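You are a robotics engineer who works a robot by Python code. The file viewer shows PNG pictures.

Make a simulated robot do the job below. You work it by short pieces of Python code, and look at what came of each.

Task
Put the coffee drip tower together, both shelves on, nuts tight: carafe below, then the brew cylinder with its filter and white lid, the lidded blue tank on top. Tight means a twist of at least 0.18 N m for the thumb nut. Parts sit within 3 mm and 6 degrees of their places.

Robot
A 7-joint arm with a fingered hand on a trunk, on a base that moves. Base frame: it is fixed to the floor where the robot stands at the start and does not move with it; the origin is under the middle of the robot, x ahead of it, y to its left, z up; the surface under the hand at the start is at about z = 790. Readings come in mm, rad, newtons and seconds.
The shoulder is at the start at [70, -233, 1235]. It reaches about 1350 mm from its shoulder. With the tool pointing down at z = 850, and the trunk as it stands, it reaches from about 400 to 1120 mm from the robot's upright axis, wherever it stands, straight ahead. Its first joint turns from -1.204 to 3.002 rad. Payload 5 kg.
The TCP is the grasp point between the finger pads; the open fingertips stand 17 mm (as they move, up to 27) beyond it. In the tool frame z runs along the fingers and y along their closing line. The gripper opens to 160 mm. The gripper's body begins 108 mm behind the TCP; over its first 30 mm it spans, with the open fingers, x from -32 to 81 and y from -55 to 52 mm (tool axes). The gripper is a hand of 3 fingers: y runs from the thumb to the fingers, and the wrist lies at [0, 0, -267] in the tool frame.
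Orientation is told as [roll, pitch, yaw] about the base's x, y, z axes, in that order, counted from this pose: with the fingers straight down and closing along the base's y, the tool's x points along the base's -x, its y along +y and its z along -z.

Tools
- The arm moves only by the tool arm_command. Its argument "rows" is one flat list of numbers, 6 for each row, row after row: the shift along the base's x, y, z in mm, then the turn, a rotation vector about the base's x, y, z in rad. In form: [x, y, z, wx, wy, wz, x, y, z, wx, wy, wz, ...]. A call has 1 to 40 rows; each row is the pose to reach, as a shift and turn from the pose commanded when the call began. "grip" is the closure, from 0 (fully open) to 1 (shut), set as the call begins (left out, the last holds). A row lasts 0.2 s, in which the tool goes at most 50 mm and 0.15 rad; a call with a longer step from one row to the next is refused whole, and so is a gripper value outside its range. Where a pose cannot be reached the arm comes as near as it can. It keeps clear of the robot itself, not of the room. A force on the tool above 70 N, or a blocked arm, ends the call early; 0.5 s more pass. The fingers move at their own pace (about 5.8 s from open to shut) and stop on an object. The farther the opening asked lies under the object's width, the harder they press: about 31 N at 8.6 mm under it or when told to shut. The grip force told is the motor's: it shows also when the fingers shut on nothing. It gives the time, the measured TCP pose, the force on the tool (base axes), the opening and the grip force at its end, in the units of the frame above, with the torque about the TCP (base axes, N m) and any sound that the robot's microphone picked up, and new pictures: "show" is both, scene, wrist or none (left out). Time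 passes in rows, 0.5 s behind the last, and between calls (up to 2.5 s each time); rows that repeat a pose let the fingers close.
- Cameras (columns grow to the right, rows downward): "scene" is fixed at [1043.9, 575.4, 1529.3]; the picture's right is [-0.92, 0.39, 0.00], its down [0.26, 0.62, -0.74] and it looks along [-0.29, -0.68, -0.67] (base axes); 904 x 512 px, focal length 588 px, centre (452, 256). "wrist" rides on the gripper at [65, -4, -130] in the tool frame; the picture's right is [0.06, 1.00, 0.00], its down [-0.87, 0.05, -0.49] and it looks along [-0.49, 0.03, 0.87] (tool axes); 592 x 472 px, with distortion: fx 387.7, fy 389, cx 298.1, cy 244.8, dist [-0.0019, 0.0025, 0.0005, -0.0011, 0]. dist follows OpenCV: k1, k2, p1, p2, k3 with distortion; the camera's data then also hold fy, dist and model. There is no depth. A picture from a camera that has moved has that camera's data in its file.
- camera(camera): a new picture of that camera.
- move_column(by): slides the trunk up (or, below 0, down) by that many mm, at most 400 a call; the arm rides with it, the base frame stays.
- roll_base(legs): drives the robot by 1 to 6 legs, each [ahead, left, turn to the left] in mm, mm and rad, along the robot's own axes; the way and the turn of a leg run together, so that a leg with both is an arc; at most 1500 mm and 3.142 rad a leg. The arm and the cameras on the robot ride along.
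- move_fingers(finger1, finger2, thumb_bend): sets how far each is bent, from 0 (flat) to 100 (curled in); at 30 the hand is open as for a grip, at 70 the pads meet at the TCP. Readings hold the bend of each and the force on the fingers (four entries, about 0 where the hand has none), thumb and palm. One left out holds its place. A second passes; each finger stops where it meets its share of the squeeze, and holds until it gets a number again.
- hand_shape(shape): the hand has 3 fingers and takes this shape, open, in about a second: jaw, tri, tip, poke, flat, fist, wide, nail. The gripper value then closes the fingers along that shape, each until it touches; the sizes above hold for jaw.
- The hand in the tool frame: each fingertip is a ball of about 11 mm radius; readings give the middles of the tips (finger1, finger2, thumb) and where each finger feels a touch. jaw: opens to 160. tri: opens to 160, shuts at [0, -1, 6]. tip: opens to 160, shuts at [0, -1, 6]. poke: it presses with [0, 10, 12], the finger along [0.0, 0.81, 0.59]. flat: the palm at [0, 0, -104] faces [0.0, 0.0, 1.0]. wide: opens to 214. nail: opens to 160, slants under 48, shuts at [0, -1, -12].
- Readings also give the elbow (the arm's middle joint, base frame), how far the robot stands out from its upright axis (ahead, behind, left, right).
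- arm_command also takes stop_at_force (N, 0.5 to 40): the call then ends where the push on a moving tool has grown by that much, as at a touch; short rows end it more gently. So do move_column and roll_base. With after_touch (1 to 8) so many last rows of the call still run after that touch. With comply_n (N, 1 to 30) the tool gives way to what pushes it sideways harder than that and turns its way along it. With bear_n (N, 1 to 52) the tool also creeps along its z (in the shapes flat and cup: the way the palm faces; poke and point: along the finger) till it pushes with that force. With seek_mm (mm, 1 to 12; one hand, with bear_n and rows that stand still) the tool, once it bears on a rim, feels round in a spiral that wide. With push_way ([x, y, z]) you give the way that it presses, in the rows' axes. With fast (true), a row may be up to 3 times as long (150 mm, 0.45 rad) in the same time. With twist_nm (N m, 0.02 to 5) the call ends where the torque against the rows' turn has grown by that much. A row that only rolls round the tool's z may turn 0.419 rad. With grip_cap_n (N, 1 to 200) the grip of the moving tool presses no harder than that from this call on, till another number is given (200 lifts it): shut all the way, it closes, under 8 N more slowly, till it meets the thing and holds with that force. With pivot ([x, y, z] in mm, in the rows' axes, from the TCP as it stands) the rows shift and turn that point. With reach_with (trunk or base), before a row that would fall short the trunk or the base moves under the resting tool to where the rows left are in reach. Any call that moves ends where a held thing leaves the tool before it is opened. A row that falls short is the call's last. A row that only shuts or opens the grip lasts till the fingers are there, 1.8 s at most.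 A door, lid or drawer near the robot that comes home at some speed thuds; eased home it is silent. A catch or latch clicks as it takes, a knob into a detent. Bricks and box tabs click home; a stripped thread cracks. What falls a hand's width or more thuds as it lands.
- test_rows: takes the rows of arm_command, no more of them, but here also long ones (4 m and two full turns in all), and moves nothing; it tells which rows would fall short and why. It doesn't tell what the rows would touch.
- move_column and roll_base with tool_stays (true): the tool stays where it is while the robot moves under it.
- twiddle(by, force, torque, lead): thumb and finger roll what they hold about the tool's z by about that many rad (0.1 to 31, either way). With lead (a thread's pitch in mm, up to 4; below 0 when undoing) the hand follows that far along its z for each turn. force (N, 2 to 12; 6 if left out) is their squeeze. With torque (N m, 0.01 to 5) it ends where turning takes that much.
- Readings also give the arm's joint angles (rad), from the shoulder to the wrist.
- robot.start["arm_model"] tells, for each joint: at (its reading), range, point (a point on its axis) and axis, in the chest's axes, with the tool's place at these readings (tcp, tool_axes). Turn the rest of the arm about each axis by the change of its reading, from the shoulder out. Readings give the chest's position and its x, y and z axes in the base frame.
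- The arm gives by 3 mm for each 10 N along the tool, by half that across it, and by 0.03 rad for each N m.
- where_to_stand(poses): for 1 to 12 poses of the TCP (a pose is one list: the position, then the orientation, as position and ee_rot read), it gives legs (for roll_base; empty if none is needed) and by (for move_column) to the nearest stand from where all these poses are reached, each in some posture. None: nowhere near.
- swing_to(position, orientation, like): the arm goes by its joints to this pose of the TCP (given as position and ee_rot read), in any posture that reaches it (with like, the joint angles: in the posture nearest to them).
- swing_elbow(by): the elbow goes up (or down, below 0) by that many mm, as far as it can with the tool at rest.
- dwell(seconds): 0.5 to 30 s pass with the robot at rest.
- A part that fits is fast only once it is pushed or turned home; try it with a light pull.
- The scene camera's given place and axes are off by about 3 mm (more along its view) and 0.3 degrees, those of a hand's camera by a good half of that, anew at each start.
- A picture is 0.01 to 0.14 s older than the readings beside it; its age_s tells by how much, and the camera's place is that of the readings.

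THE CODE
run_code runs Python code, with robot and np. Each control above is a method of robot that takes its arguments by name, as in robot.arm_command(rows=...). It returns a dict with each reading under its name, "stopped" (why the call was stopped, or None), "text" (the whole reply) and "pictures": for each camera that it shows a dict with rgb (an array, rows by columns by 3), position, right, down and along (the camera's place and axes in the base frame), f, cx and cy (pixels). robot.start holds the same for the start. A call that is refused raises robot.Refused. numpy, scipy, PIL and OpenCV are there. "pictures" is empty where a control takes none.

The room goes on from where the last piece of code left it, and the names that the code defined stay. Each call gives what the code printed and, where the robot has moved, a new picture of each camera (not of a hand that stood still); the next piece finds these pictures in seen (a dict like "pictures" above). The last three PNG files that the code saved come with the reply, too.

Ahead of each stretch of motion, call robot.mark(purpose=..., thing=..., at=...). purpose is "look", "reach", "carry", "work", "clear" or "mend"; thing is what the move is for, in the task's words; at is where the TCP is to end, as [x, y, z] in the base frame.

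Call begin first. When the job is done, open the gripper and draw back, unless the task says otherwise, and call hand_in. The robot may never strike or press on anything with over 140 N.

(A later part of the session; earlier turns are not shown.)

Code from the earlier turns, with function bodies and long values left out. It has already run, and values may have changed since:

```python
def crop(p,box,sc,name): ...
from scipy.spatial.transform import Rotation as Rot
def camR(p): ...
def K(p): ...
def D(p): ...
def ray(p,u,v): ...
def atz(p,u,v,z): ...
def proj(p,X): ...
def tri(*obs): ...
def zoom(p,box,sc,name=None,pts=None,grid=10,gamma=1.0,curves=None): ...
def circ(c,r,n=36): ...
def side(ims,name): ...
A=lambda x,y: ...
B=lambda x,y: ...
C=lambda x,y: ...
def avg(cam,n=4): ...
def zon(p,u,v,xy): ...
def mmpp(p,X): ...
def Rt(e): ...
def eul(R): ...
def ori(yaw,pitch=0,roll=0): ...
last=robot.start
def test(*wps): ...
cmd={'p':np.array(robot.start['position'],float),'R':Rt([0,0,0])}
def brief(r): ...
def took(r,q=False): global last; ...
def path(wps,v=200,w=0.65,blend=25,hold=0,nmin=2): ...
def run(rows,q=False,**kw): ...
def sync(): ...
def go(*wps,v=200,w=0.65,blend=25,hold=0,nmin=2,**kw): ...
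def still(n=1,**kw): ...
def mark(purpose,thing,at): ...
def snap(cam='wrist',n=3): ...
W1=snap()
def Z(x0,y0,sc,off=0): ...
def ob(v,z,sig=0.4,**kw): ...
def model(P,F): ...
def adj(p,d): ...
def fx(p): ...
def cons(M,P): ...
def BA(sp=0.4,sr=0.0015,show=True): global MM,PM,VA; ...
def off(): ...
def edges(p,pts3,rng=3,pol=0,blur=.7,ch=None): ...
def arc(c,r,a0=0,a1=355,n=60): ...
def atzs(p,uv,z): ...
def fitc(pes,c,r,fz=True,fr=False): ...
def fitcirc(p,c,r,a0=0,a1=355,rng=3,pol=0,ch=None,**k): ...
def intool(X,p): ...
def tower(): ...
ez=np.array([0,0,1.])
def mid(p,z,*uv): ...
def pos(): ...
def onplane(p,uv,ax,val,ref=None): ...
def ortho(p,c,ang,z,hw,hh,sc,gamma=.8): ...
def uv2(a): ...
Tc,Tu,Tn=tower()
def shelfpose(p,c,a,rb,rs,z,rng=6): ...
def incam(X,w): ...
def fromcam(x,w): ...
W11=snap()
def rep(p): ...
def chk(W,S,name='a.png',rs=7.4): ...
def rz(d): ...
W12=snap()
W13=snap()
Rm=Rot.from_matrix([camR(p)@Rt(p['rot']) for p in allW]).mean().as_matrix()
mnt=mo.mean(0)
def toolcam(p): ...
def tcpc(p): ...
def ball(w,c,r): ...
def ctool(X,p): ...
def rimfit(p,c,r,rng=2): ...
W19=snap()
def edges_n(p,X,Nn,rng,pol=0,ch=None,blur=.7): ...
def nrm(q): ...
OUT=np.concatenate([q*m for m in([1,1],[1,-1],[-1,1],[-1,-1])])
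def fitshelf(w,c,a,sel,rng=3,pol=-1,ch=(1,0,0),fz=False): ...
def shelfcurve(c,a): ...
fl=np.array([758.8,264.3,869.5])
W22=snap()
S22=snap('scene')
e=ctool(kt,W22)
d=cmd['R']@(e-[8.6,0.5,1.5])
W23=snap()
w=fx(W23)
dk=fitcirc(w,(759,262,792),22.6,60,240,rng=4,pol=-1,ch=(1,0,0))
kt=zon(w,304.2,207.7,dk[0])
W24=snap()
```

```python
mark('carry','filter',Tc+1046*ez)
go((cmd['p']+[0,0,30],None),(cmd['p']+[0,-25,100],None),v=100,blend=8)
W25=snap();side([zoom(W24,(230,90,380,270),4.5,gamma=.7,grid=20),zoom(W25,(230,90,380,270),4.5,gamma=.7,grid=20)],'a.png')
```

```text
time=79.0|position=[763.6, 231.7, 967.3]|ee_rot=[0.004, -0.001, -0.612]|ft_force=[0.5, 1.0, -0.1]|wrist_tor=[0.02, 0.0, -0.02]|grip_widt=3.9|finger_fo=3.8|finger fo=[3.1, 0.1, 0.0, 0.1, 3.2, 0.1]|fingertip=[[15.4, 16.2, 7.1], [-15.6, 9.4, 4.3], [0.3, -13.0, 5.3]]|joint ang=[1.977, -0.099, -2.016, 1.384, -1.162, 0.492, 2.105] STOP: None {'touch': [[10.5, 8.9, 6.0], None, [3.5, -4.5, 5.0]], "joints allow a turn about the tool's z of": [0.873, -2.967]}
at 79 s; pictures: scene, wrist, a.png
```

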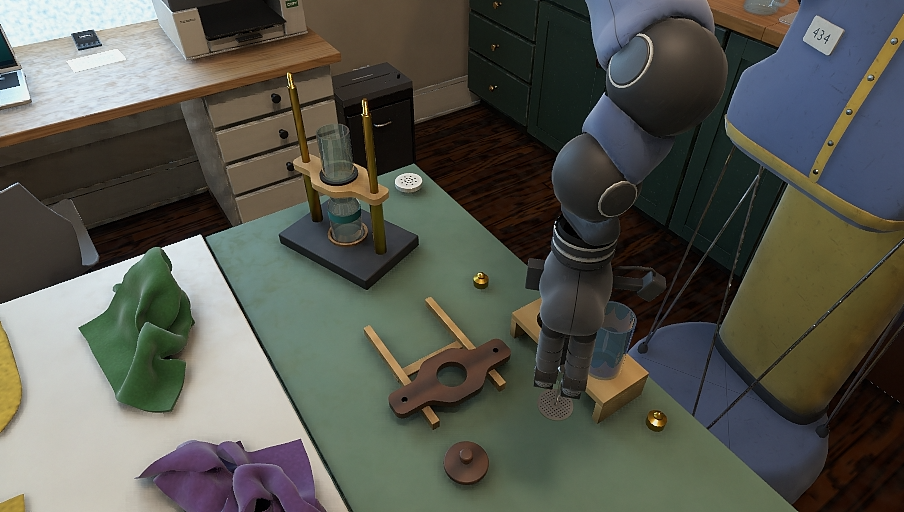

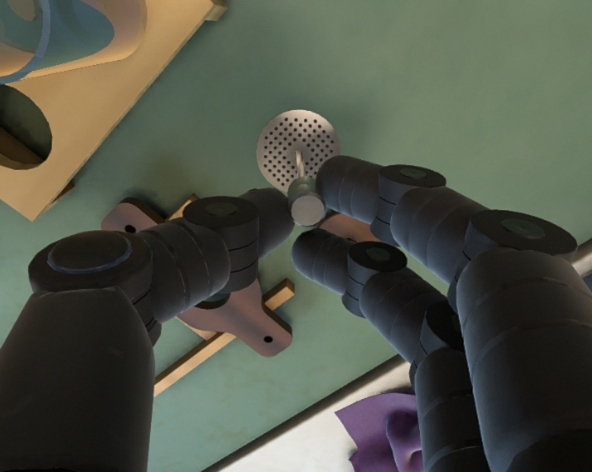

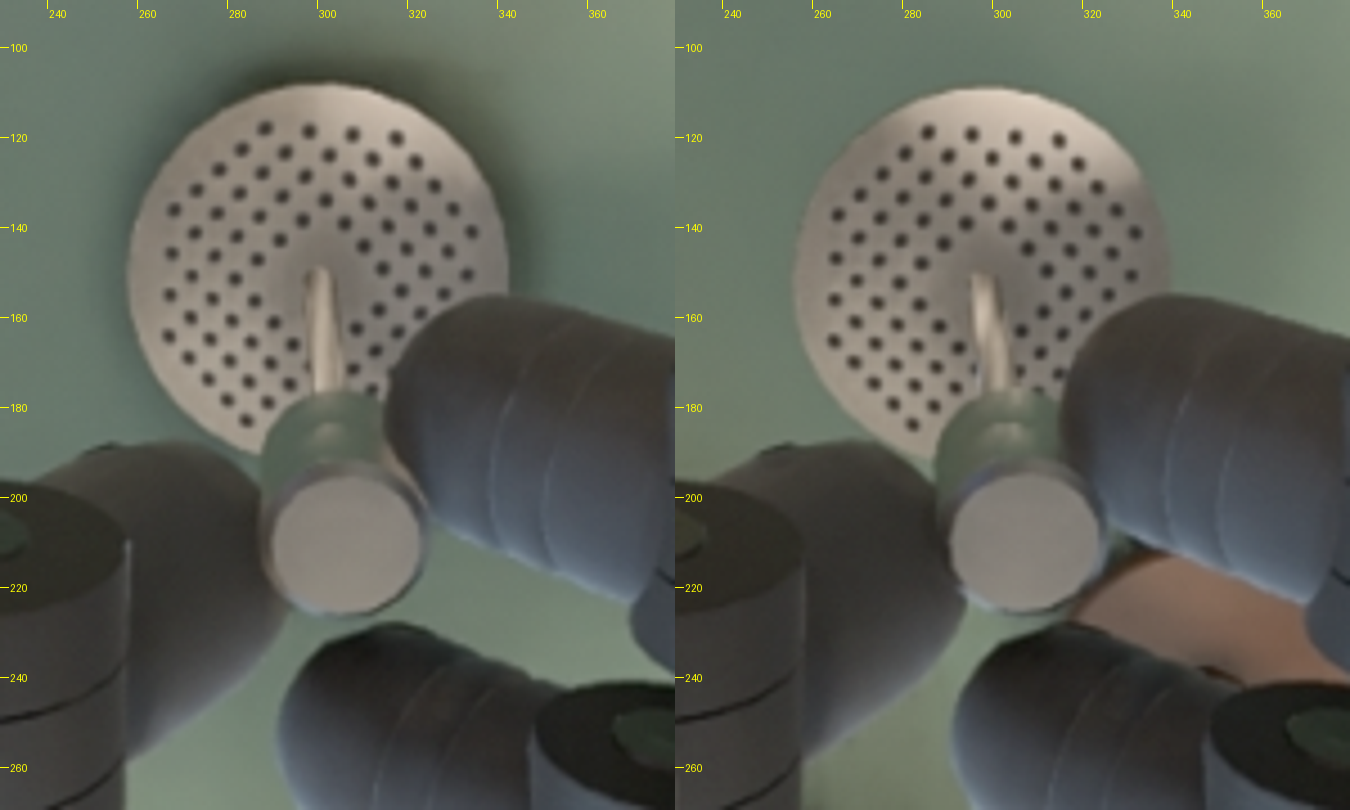

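```python
def filt(p):
    t=toolcam(p);d=fitcirc(t,(6,0,76.5),22.63,-120,60,rng=3,pol=-1,ch=(1,-.8,0));c=t['position']+(d[0]-t['position'])*22.63/d[1];return d,c
d25=filt(W25);print(d25);kn=atz(toolcam(W25),307,208.8,1.2);print(kn)
ax=d25[0][0]-kn;ax/=np.linalg.norm(ax)
def level(R,ax):
    v=R@ax;c=np.cross(v,[0,0,-1.]);return Rot.from_rotvec(c/np.linalg.norm(c)*np.arcsin(np.linalg.norm(c))).as_matrix()@R
Rf=level(ori(-35),ax);print(np.degrees(eul(Rf)))
CY=np.array([892.8,-281.3,1030.]);pg=CY+12*ez-Rf@d25[0][0]
go(((830,30,1110),Rf),((930,-180,1145),Rf),(pg+22*ez,Rf),(pg,Rf),v=160,blend=14,hold=2)
W26=snap();S26=snap('scene');print(tcpc(W26),filt(W26))
side([zoom(fx(W26),(230,80,380,230),5,gamma=.7,grid=20,curves=[circ(CY,27.3)]),zoom(fx(S26),(305,70,365,150),9,gamma=.7,curves=[circ(CY,27.3)])],'a.png')
```

```text
((array([ 5.32,  0.36, 76.5 ]), np.float64(22.84), 0.11), array([ 5.87,  0.31, 74.61]))
[6.96 3.14 1.2 ]
[  2.12   1.25 -34.98]
time=84.5|position=[895.6, -286.7, 1114.6]|ee_rot=[0.038, 0.017, -0.61]|ft_force=[-0.2, 0.1, -0.8]|wrist_tor=[-0.04, 0.0, 0.01]|grip_widt=3.9|finger_fo=4.4|finger fo=[3.3, 0.0, 0.0, 0.0, 3.1, 0.1]|fingertip=[[15.4, 16.2, 7.1], [-15.6, 9.4, 4.3], [0.3, -13.0, 5.3]]|joint ang=[2.215, 0.459, -2.335, 1.347, -1.243, 0.677, 1.389] STOP: None {'mean force': [-0.08, 0.4, -0.49], 'touch': [[9.4, 10.1, 5.9], None, [4.4, -3.5, 4.9]], "joints allow a turn about the tool's z of": [1.571, -4.538]}
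[ 897.03 -286.95 1115.12] ((array([ 5.29,  0.34, 76.5 ]), np.float64(22.8), 0.14), array([ 5.74,  0.31, 74.96]))
at 85 s; pictures: scene, wrist, a.png
```

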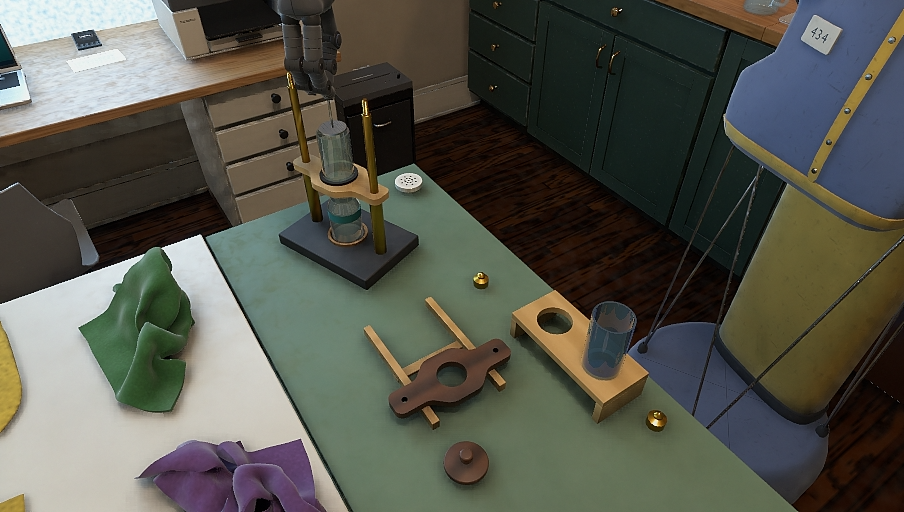

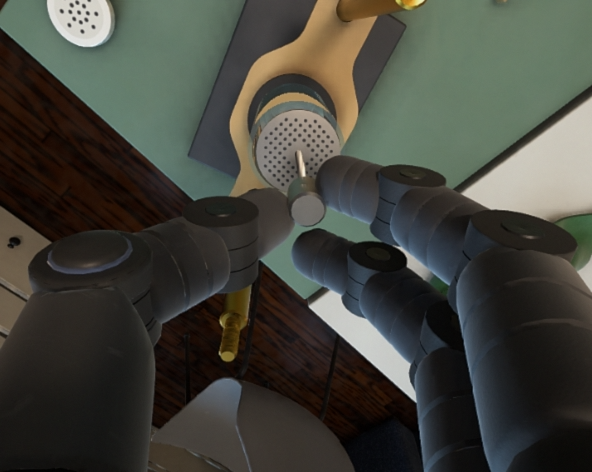

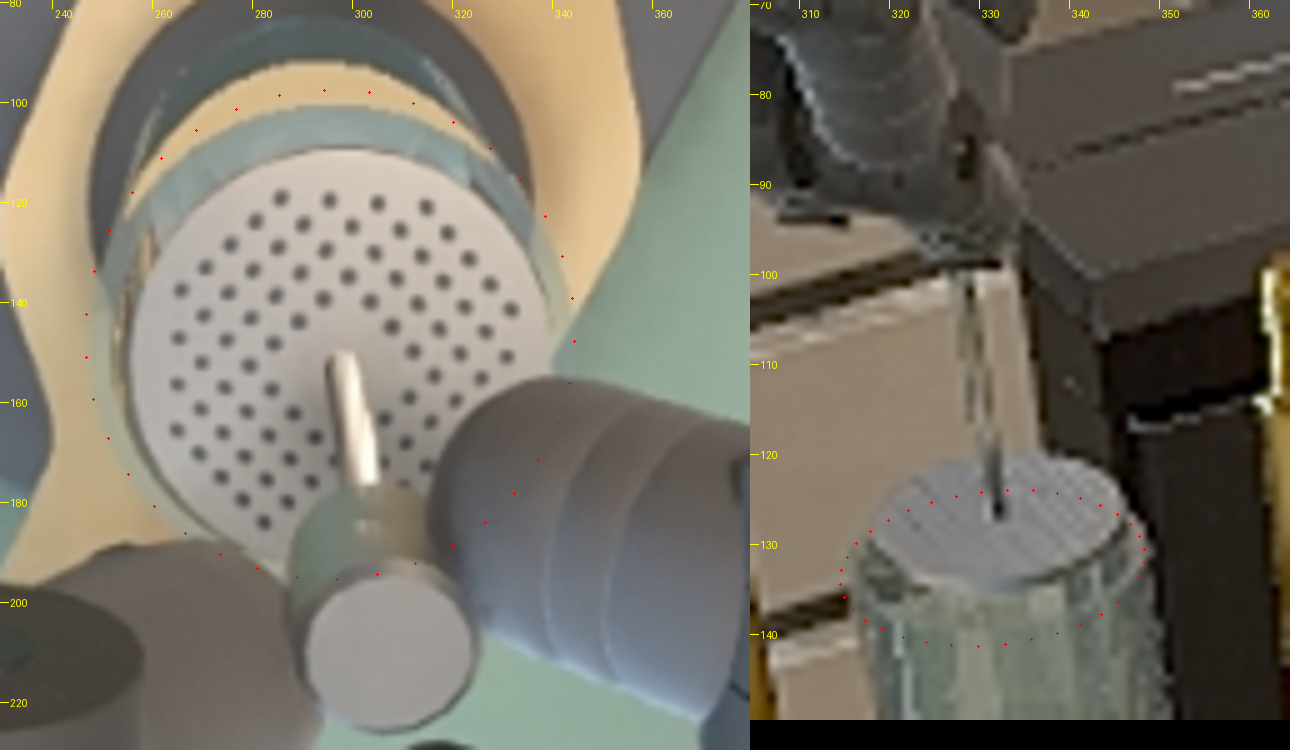

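```python
def cworld(x,p): return p['position']+camR(p).T@(Rm@(np.array(x)-mnt))
w=fx(W26);z=Z(230,80,5)
rim=fitc([(w,[z(325,103),z(89,345),z(569,312),z(170,525),z(150,182),z(500,172)])],CY,27.3,fr=True);dsk=cworld([5.6,.3,75.5],W26);print(rim,dsk)
d=(rim[0]-dsk)*[1,1,0];print(d)
p=cmd['p']+d
go((p-3*ez,None),(p-66*ez,None),v=22,blend=1,hold=1,stop_at_force=3)
W27=snap();S27=snap('scene');print(tcpc(W27))
side([zoom(fx(W27),(200,80,400,300),3.7,gamma=.7,grid=20),zoom(fx(S27),(300,100,370,195),9,gamma=.7)],'a.png')
```

```text
(array([ 893.83, -282.07, 1030.  ]), 27.3, 0.2) [ 893.05 -280.37 1039.81]
[ 0.79 -1.7  -0.  ]
time=88.5|position=[898.1, -288.4, 1051.5]|ee_rot=[0.038, 0.017, -0.61]|ft_force=[-0.5, -0.6, -0.7]|wrist_tor=[0.03, 0.0, -0.01]|grip_widt=3.9|finger_fo=3.8|finger fo=[3.2, 0.1, 0.1, 0.0, 3.2, 0.0]|fingertip=[[15.4, 16.2, 7.1], [-15.6, 9.4, 4.3], [0.3, -13.0, 5.3]]|joint ang=[2.147, 0.487, -2.325, 1.386, -1.183, 0.602, 1.436] STOP: None {'touch': [[10.2, 9.2, 5.2], None, [4.1, -3.6, 5.2]], "joints allow a turn about the tool's z of": [1.571, -4.538]}
[ 895.94 -289.68 1052.08]
at 89 s; pictures: scene, wrist, a.png
```

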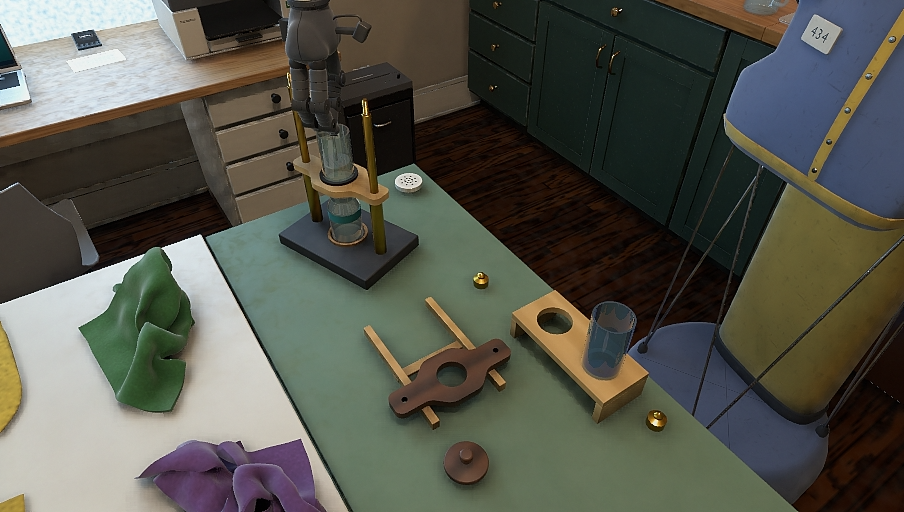

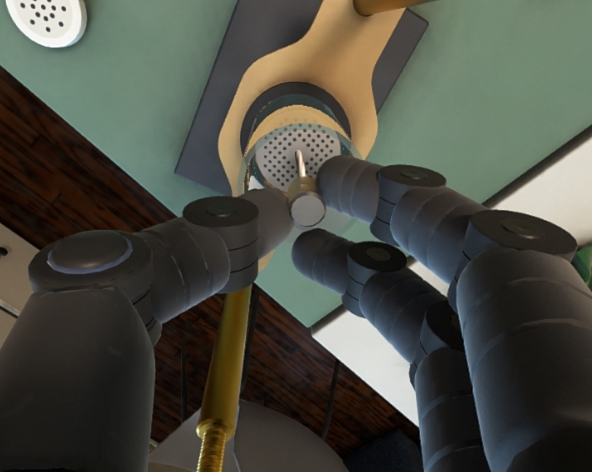

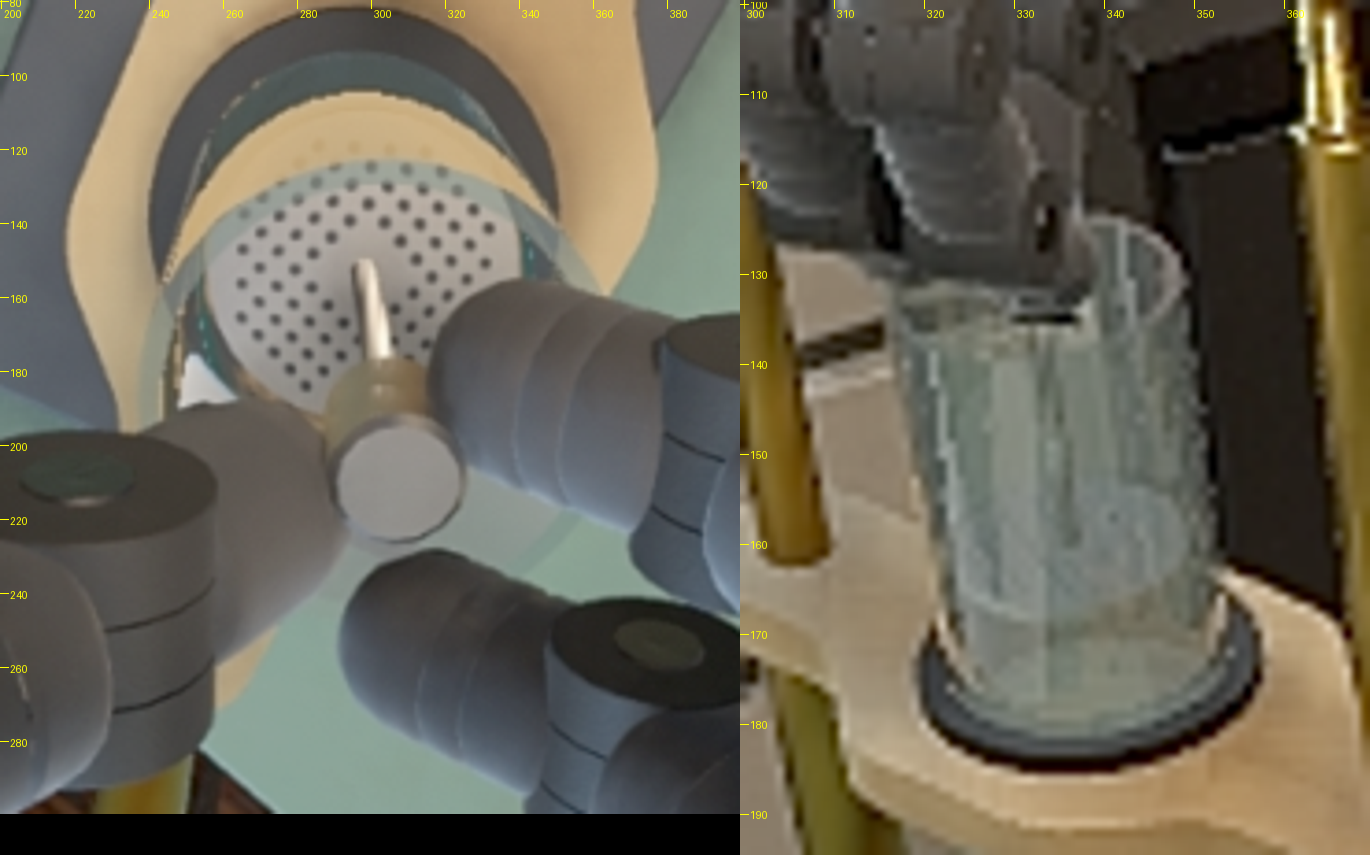

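```python
go((cmd['p']-3.5*ez,None),v=12,stop_at_force=2.5)
mark('clear','filter',Tc+1075*ez)
still(2,grip=0.85)
W28=snap();S28=snap('scene');print(tcpc(W28))
side([zoom(fx(W28),(220,80,380,260),4.6,gamma=.7,grid=20),zoom(fx(S28),(300,100,370,195),9,gamma=.7)],'a.png')
side([zoom(W13,(20,100,115,190),7),zoom(W19,(0,10,100,110),7)],'b.png')
```

```text
time=90.0|position=[897.3, -288.8, 1049.6]|ee_rot=[0.038, 0.017, -0.61]|ft_force=[0.0, -1.0, 0.6]|wrist_tor=[-0.01, -0.05, -0.01]|grip_widt=3.9|finger_fo=4.3|finger fo=[3.2, 0.3, 0.1, 0.0, 3.3, 0.0]|fingertip=[[15.4, 16.2, 7.1], [-15.2, 8.5, 5.6], [0.3, -13.0, 5.3]]|joint ang=[2.143, 0.487, -2.323, 1.386, -1.183, 0.6, 1.436] STOP: stopped in row 4: the force on the tool changed by as much as was asked; the commanded pose now lies on the row's line, as far along as the tool got {'touch': [[9.6, 8.7, 6.3], [-18.1, 5.3, 16.6], [4.0, -3.8, 5.5]], "joints allow a turn about the tool's z of": [1.571, -4.538], 'stopped in row 4': "the force on the tool changed by as much as was asked; the commanded pose now lies on the row's line, as far along as the tool got"}
time=91.7|position=[897.2, -288.7, 1049.8]|ee_rot=[0.038, 0.019, -0.609]|ft_force=[0.9, -1.2, 2.2]|wrist_tor=[-0.01, -0.03, -0.02]|grip_widt=24.9|finger_fo=4.0|finger fo=[0.1, 1.8, 0.1, 0.0, 0.3, 0.0]|fingertip=[[14.9, 23.5, 5.2], [-15.3, 22.1, 6.0], [1.1, -24.7, 4.8]]|joint ang=[2.143, 0.489, -2.323, 1.386, -1.182, 0.599, 1.436] STOP: None {'mean force': [-0.11, -0.05, 0.96], 'touch': [None, [-13.9, 19.9, 18.0], [-0.2, -23.3, 16.5]], "joints allow a turn about the tool's z of": [1.571, -4.538]}
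[ 896.34 -289.57 1049.16]
at 92 s; pictures: scene, wrist, a.png, b.png
```

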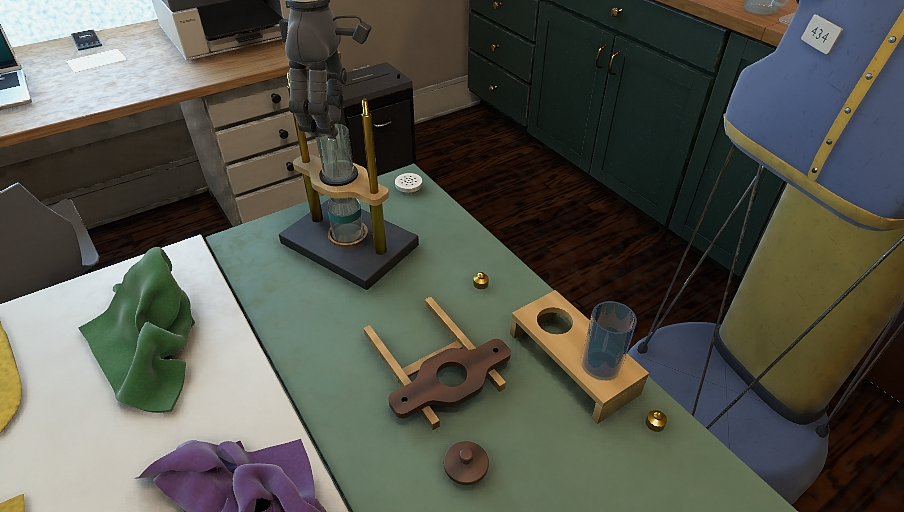

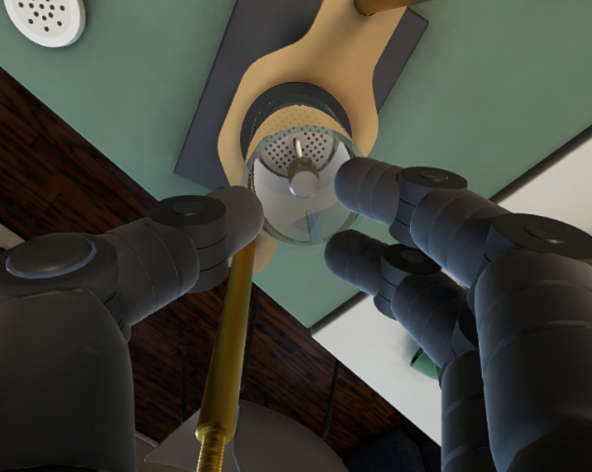

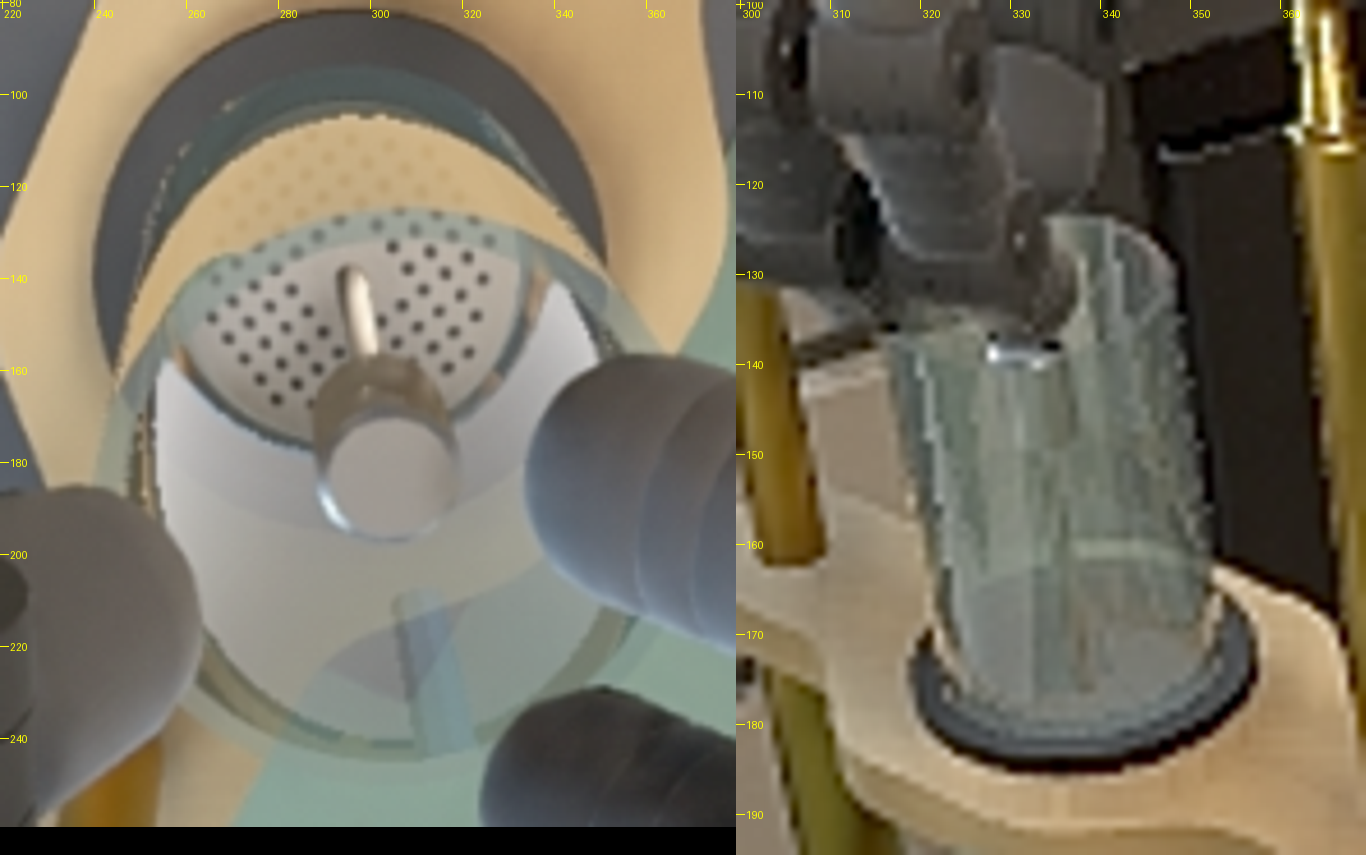

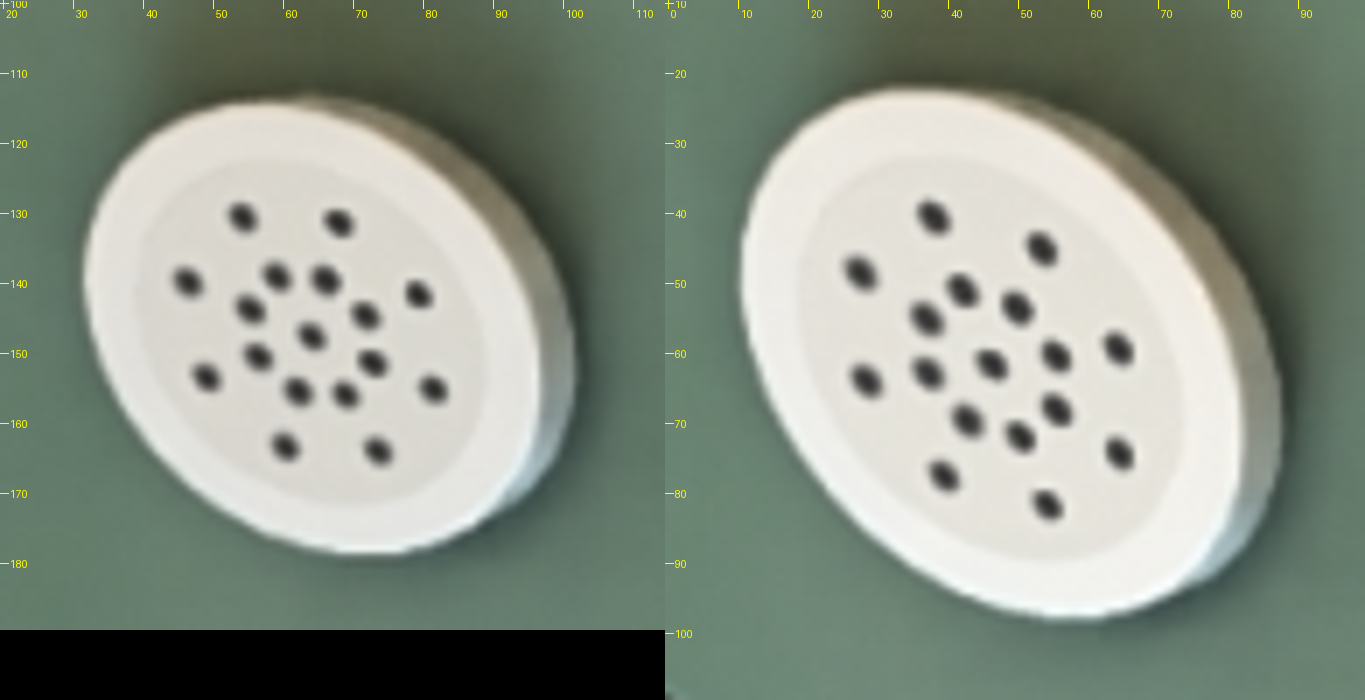

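```python
w=fx(W28);z=Z(220,80,4.6);print('knob',zon(w,*z(388,476),CY),'disc',zon(w,*z(349,277),CY))
wl,e=tri((fx(W13),*Z(20,100,7)(312,337)),(fx(W19),*Z(0,10,7,665)(991,365)),(VA['S0'],407.9,180));print(wl,e)
for p in (W11,W12,W13,W19): print(fitcirc(fx(p),wl,29.5,rng=2.5,pol=-1,ch=(0,0,1)))
w=fx(W19);a=fitcirc(w,wl,29.5,rng=2.5,pol=-1,ch=(0,0,1))
w1=fx(W1);b=fitcirc(w1,wl,a[1],130,260,rng=3,pol=-1,ch=(0,0,1),fr=True)
side([zoom(w,(0,10,100,110),5,curves=[circ(*a[:2]),circ(a[0]-12*ez,a[1])]),zoom(w1,(5,170,95,245),5,curves=[circ(*b[:2]),circ(b[0]-12*ez,b[1])]),zoom(VA['S0'],(388,165,428,200),11,curves=[circ(wl,a[1]),circ(wl-12*ez,a[1])])],'a.png')
```

```text
knob [ 892.33 -282.48 1021.2 ] disc [ 892.01 -283.19  943.83]
[ 724.59 -415.3   803.54] [0.6, 0.1, 0.6]
(array([ 725.16, -414.12,  803.54]), np.float64(29.01), 0.09)
(array([ 724.73, -413.88,  803.54]), np.float64(29.03), 0.09)
(array([ 725.6 , -414.95,  803.54]), np.float64(28.96), 0.09)
(array([ 724.99, -414.95,  803.54]), np.float64(28.97), 0.09)
at 92 s; pictures: a.png
```

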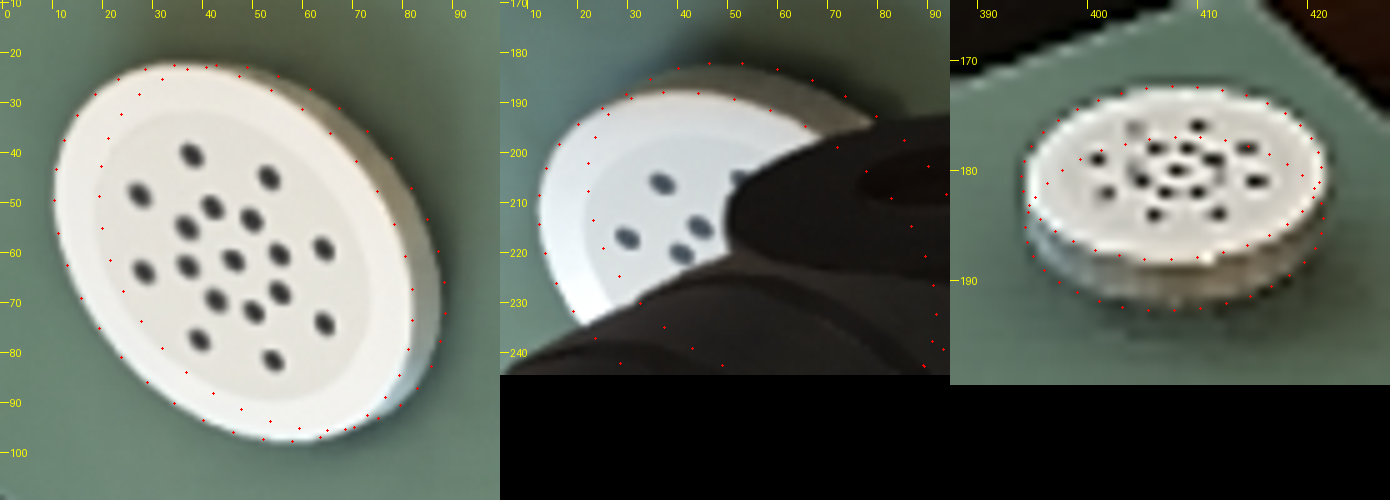

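```python
wl=np.array([725.,-414.6,803.5]);Rc=ori(-40);g=wl-Rc@[1.2,0,0]
mark('reach','white lid',g+6*ez)
p=cmd['p'].copy()
go((p+10*ez,None),v=60,q=True)
go((p+45*ez,None),(p-130*Tn+40*ez,Rc),(g+150*ez,Rc),(g+28*ez,Rc),v=170,blend=16,hold=2,grip=0.55)
W29=snap();S29=snap('scene');print(tcpc(W29))
a=fitcirc(fx(W29),wl,29,rng=8,pol=-1,ch=(0,0,1));print(a,ctool(a[0],W29))
side([zoom(fx(W29),(200,90,400,290),4,grid=20,curves=[circ(*a[:2]),circ(a[0]-11*ez,a[1])]),zoom(fx(S29),(300,110,380,250),6,gamma=.7)],'a.png')
```

```text
time=96.8|position=[723.0, -417.8, 830.6]|ee_rot=[0.004, -0.003, -0.696]|ft_force=[-0.2, 0.3, 0.0]|wrist_tor=[0.01, 0.01, -0.02]|grip_widt=71.1|finger_fo=0.0|finger fo=[0.1, 0.1, 0.1, 0.1, 0.1, 0.0]|fingertip=[[15.2, 46.0, 6.3], [-14.9, 46.4, 5.7], [0.1, -47.5, 5.4]]|joint ang=[1.939, 0.908, -2.238, 1.808, -1.166, 0.133, 1.55] STOP: None {'mean force': [-0.12, 0.14, -0.19], "joints allow a turn about the tool's z of": [1.396, -4.538]}
[ 725.18 -417.78  831.55]
(array([ 727.79, -414.06,  803.5 ]), np.float64(29.3), 0.12) [ 0.49  4.39 28.07]
at 97 s; pictures: scene, wrist, a.png
```

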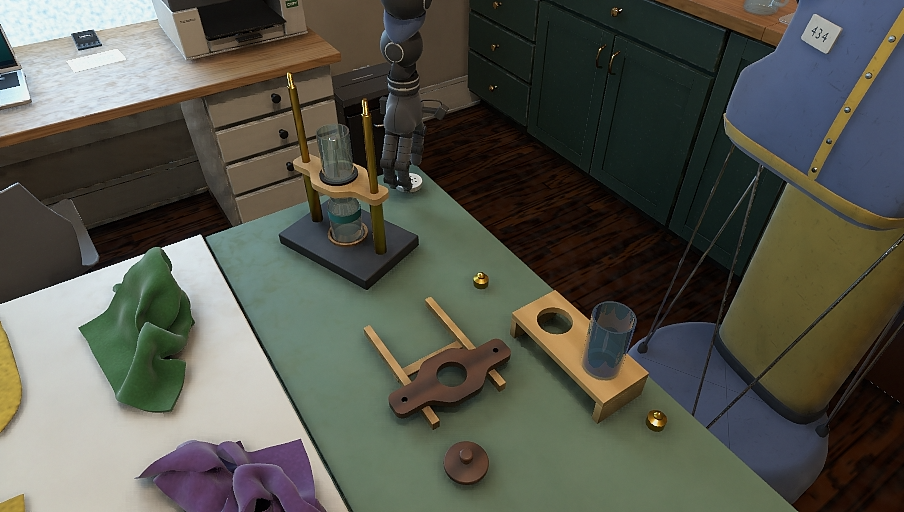

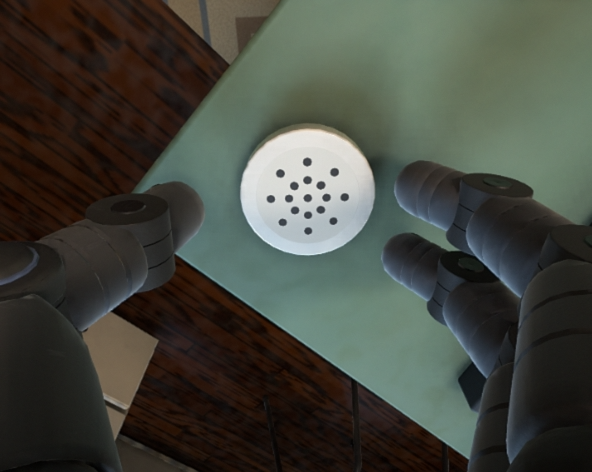

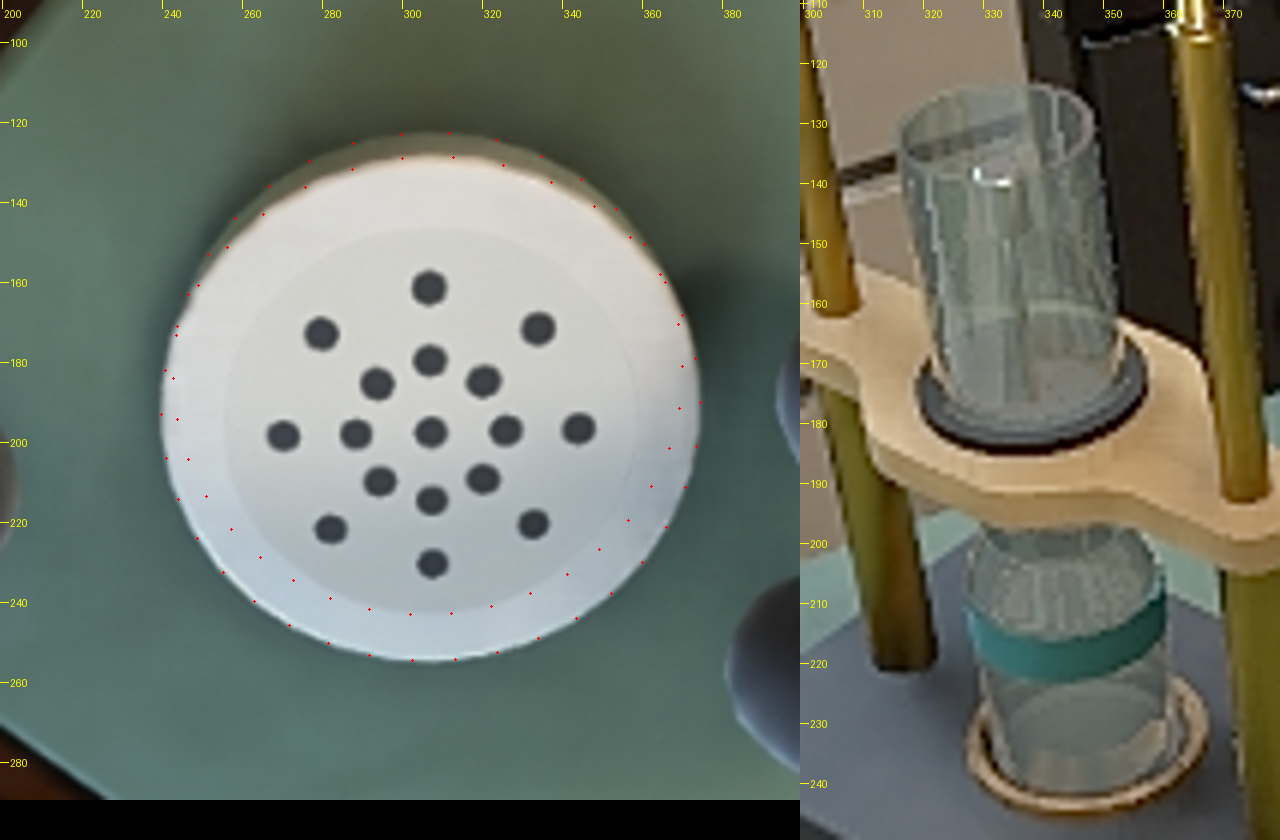

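```python
p=cmd['p']+cmd['R']@[0,4.0,0]
go((p-8*ez,None),(p-26*ez,None),v=16,blend=2,stop_at_force=2.5,grip=0.58)
W30=snap();print(tcpc(W30));a=fitcirc(fx(W30),(727,-414,805),29,rng=6,pol=-1,ch=(0,0,1));print(a,ctool(a[0],W30))
```

```text
time=99.8|position=[728.1, -411.3, 809.5]|ee_rot=[0.004, -0.003, -0.696]|ft_force=[0.1, -0.3, 0.9]|wrist_tor=[-0.01, 0.03, 0.0]|grip_widt=67.9|finger_fo=0.0|finger fo=[0.1, 0.0, 0.0, 0.1, 0.0, 0.1]|fingertip=[[15.3, 43.2, 5.4], [-15.1, 43.7, 5.5], [-0.5, -45.1, 4.4]]|joint ang=[1.864, 0.911, -2.173, 1.789, -1.18, 0.098, 1.539] STOP: stopped in row 11: the force on the tool changed by as much as was asked; the commanded pose now lies on the row's line, as far along as the tool got {"joints allow a turn about the tool's z of": [1.396, -4.538], 'stopped in row 11': "the force on the tool changed by as much as was asked; the commanded pose now lies on the row's line, as far along as the tool got"}
[ 727.47 -412.35  809.42]
(array([ 725.85, -413.39,  805.  ]), np.float64(29.1), 0.09) [ 0.58 -1.86  4.41]
at 100 s; pictures: scene, wrist
```

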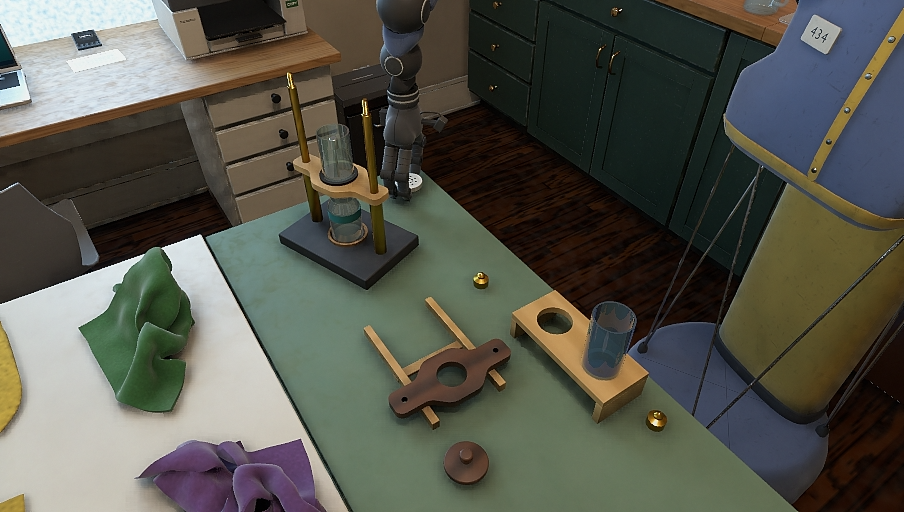

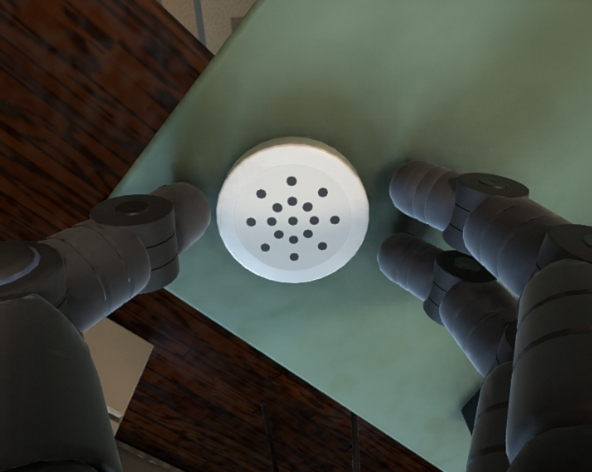

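```python
run([list(cmd['R']@[0,-1,0])+[0,0,0]]*5,grip=1,grip_cap_n=8)
W31=snap()
def lidT(p,c=(0.6,-1,4),r=29.0,rng=6):
    t=toolcam(p);a=fitcirc(t,c,r,rng=rng,pol=-1,ch=(0,0,1));return t['position']+(a[0]-t['position'])*r/a[1],a[2]
print(lidT(W31))
if last['finger_force']>5:
    mark('carry','white lid',Tc+1046*ez)
    go((cmd['p']+[0,0,30],None),(cmd['p']+[6,6,90],None),v=100,blend=8)
    W32=snap();S32=snap('scene');print(lidT(W32))
    side([zoom(W31,(200,120,400,300),2.4,grid=20),zoom(W32,(200,120,400,300),2.4,grid=20),zoom(S32,(380,125,430,175),8,gamma=.8)],'a.png')
```

```text
time=101.2|position=[726.1, -413.2, 809.1]|ee_rot=[0.004, -0.004, -0.697]|ft_force=[0.6, -1.2, 0.4]|wrist_tor=[-0.02, 0.0, 0.01]|grip_widt=50.1|finger_fo=8.2|finger fo=[3.0, 3.0, 0.0, 0.0, 6.6, 0.0]|fingertip=[[15.6, 35.8, 6.5], [-14.9, 35.7, 5.5], [0.2, -36.8, 5.7]]|joint ang=[1.864, 0.915, -2.173, 1.789, -1.182, 0.096, 1.538] STOP: None {'mean force': [-0.01, -0.16, 0.02], 'touch': [[11.9, 27.7, 6.2], [-10.7, 26.4, 6.2], [1.1, -26.6, 5.6]], "joints allow a turn about the tool's z of": [1.396, -4.538]}
(array([1.63, 1.27, 4.32]), 0.16)
time=103.0|position=[732.5, -408.0, 900.3]|ee_rot=[0.004, -0.004, -0.697]|ft_force=[-0.1, 0.8, -0.7]|wrist_tor=[-0.01, 0.01, -0.02]|grip_widt=50.3|finger_fo=7.9|finger fo=[3.8, 3.2, 0.1, 0.1, 7.3, 0.0]|fingertip=[[15.6, 35.8, 6.5], [-14.9, 35.7, 5.5], [0.2, -36.8, 5.7]]|joint ang=[1.972, 0.915, -2.128, 1.806, -1.295, 0.18, 1.546] STOP: None {'touch': [[12.3, 27.6, 6.3], [-10.8, 27.4, 5.9], [0.9, -26.3, 4.8]], "joints allow a turn about the tool's z of": [1.396, -4.538]}
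(array([1.58, 1.31, 4.42]), 0.16)
at 103 s; pictures: scene, wrist, a.png
```

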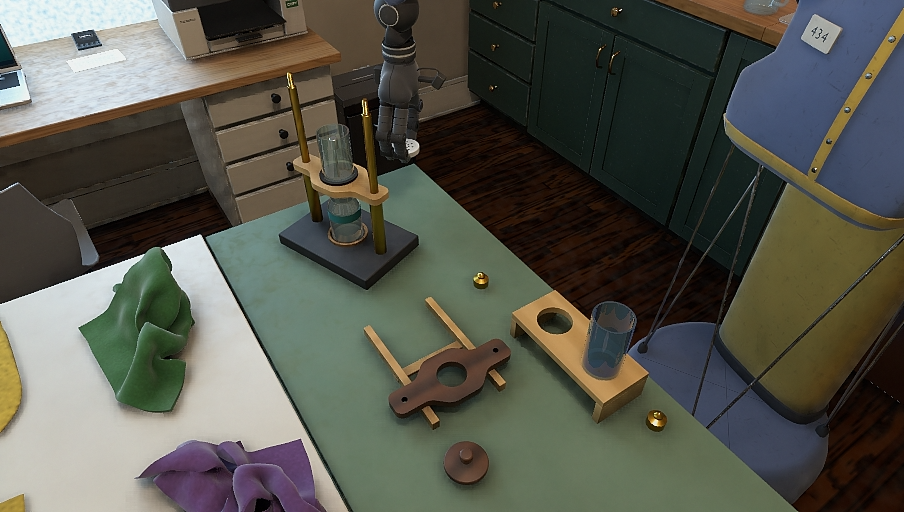

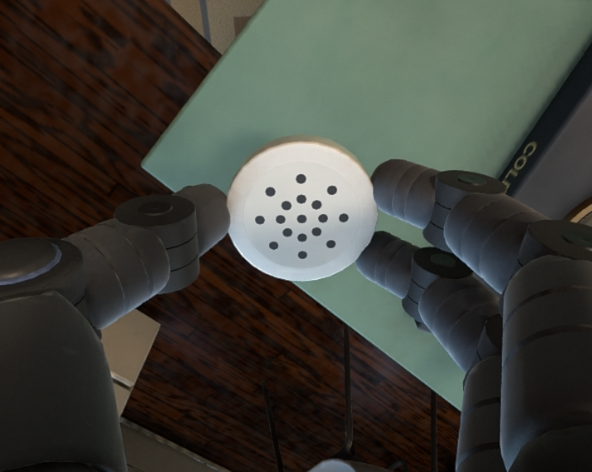

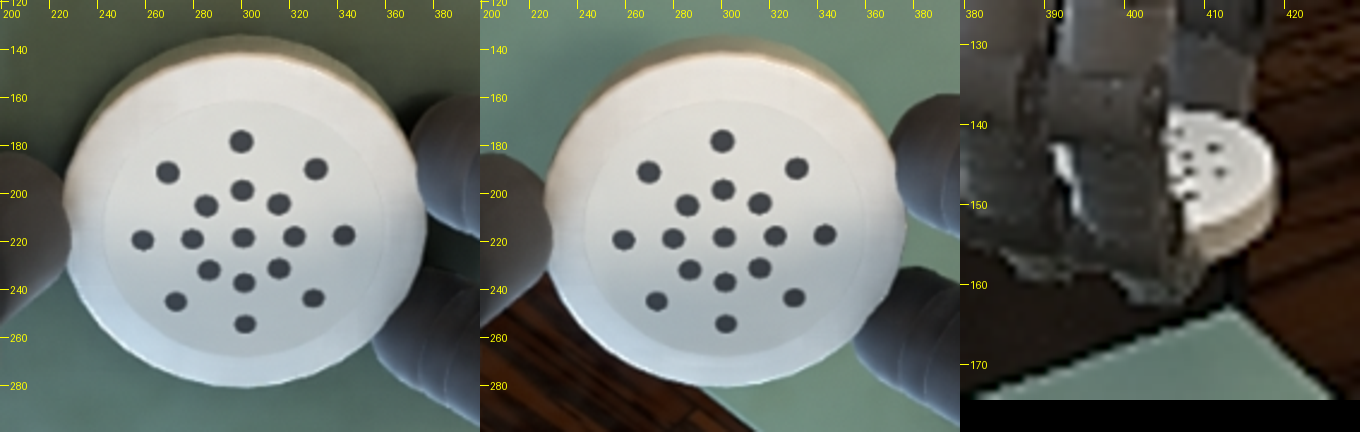

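```python
lt=lidT(W32)[0];Rc=cmd['R'].copy();tg=(CY-Rc@lt)*[1,1,0]
go((tg-135*Tn+1075*ez,Rc),(tg+1082*ez,Rc),(tg+1059*ez,Rc),v=150,blend=14,hold=2)
W33=snap();S33=snap('scene');print(tcpc(W33));lt=lidT(W33)[0];L=cworld(lt,W33);print(lt,L)
w=fx(W33);sel=(OUT[:,0]<0)&(OUT[:,0]>-66);sh=fitshelf(w,(892.8,-280.8,945.5),PM['yaw'],sel);print(sh)
col=fitcirc(w,(892.7,-281,sh[0][2]+1.5),32.87,60,220,rng=4,pol=1,ch=(1,0,0),fr=True);print(col)
side([zoom(w,(200,40,400,290),3.2,gamma=.8,grid=20,curves=[shelfcurve(*sh[:2]),circ(*col[:2])]),zoom(fx(S33),(300,90,370,190),8,gamma=.7)],'a.png')
```

```text
time=106.3|position=[894.6, -286.3, 1058.4]|ee_rot=[0.002, -0.002, -0.696]|ft_force=[-0.5, 0.3, -1.1]|wrist_tor=[0.01, 0.01, 0.03]|grip_widt=50.3|finger_fo=7.9|finger fo=[3.9, 3.2, 0.0, 0.0, 7.3, 0.1]|fingertip=[[15.6, 35.8, 6.5], [-14.9, 35.7, 5.5], [0.2, -36.8, 5.7]]|joint ang=[2.124, 0.485, -2.253, 1.37, -1.283, 0.553, 1.492] STOP: None {'mean force': [0.1, 0.02, -1.07], 'touch': [[10.9, 28.3, 6.0], [-11.1, 27.4, 5.5], [1.3, -26.7, 4.9]], "joints allow a turn about the tool's z of": [1.571, -4.538]}
[ 894.85 -285.29 1058.75]
[1.66 1.35 4.28] [ 894.46 -283.19 1054.47]
(array([ 893.2 , -281.32,  945.53]), np.float64(-58.22368853105597), np.float64(0.04982788422928629))
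(array([ 892.9 , -282.37,  947.03]), 32.87, 0.09)
at 106 s; pictures: scene, wrist, a.png
```

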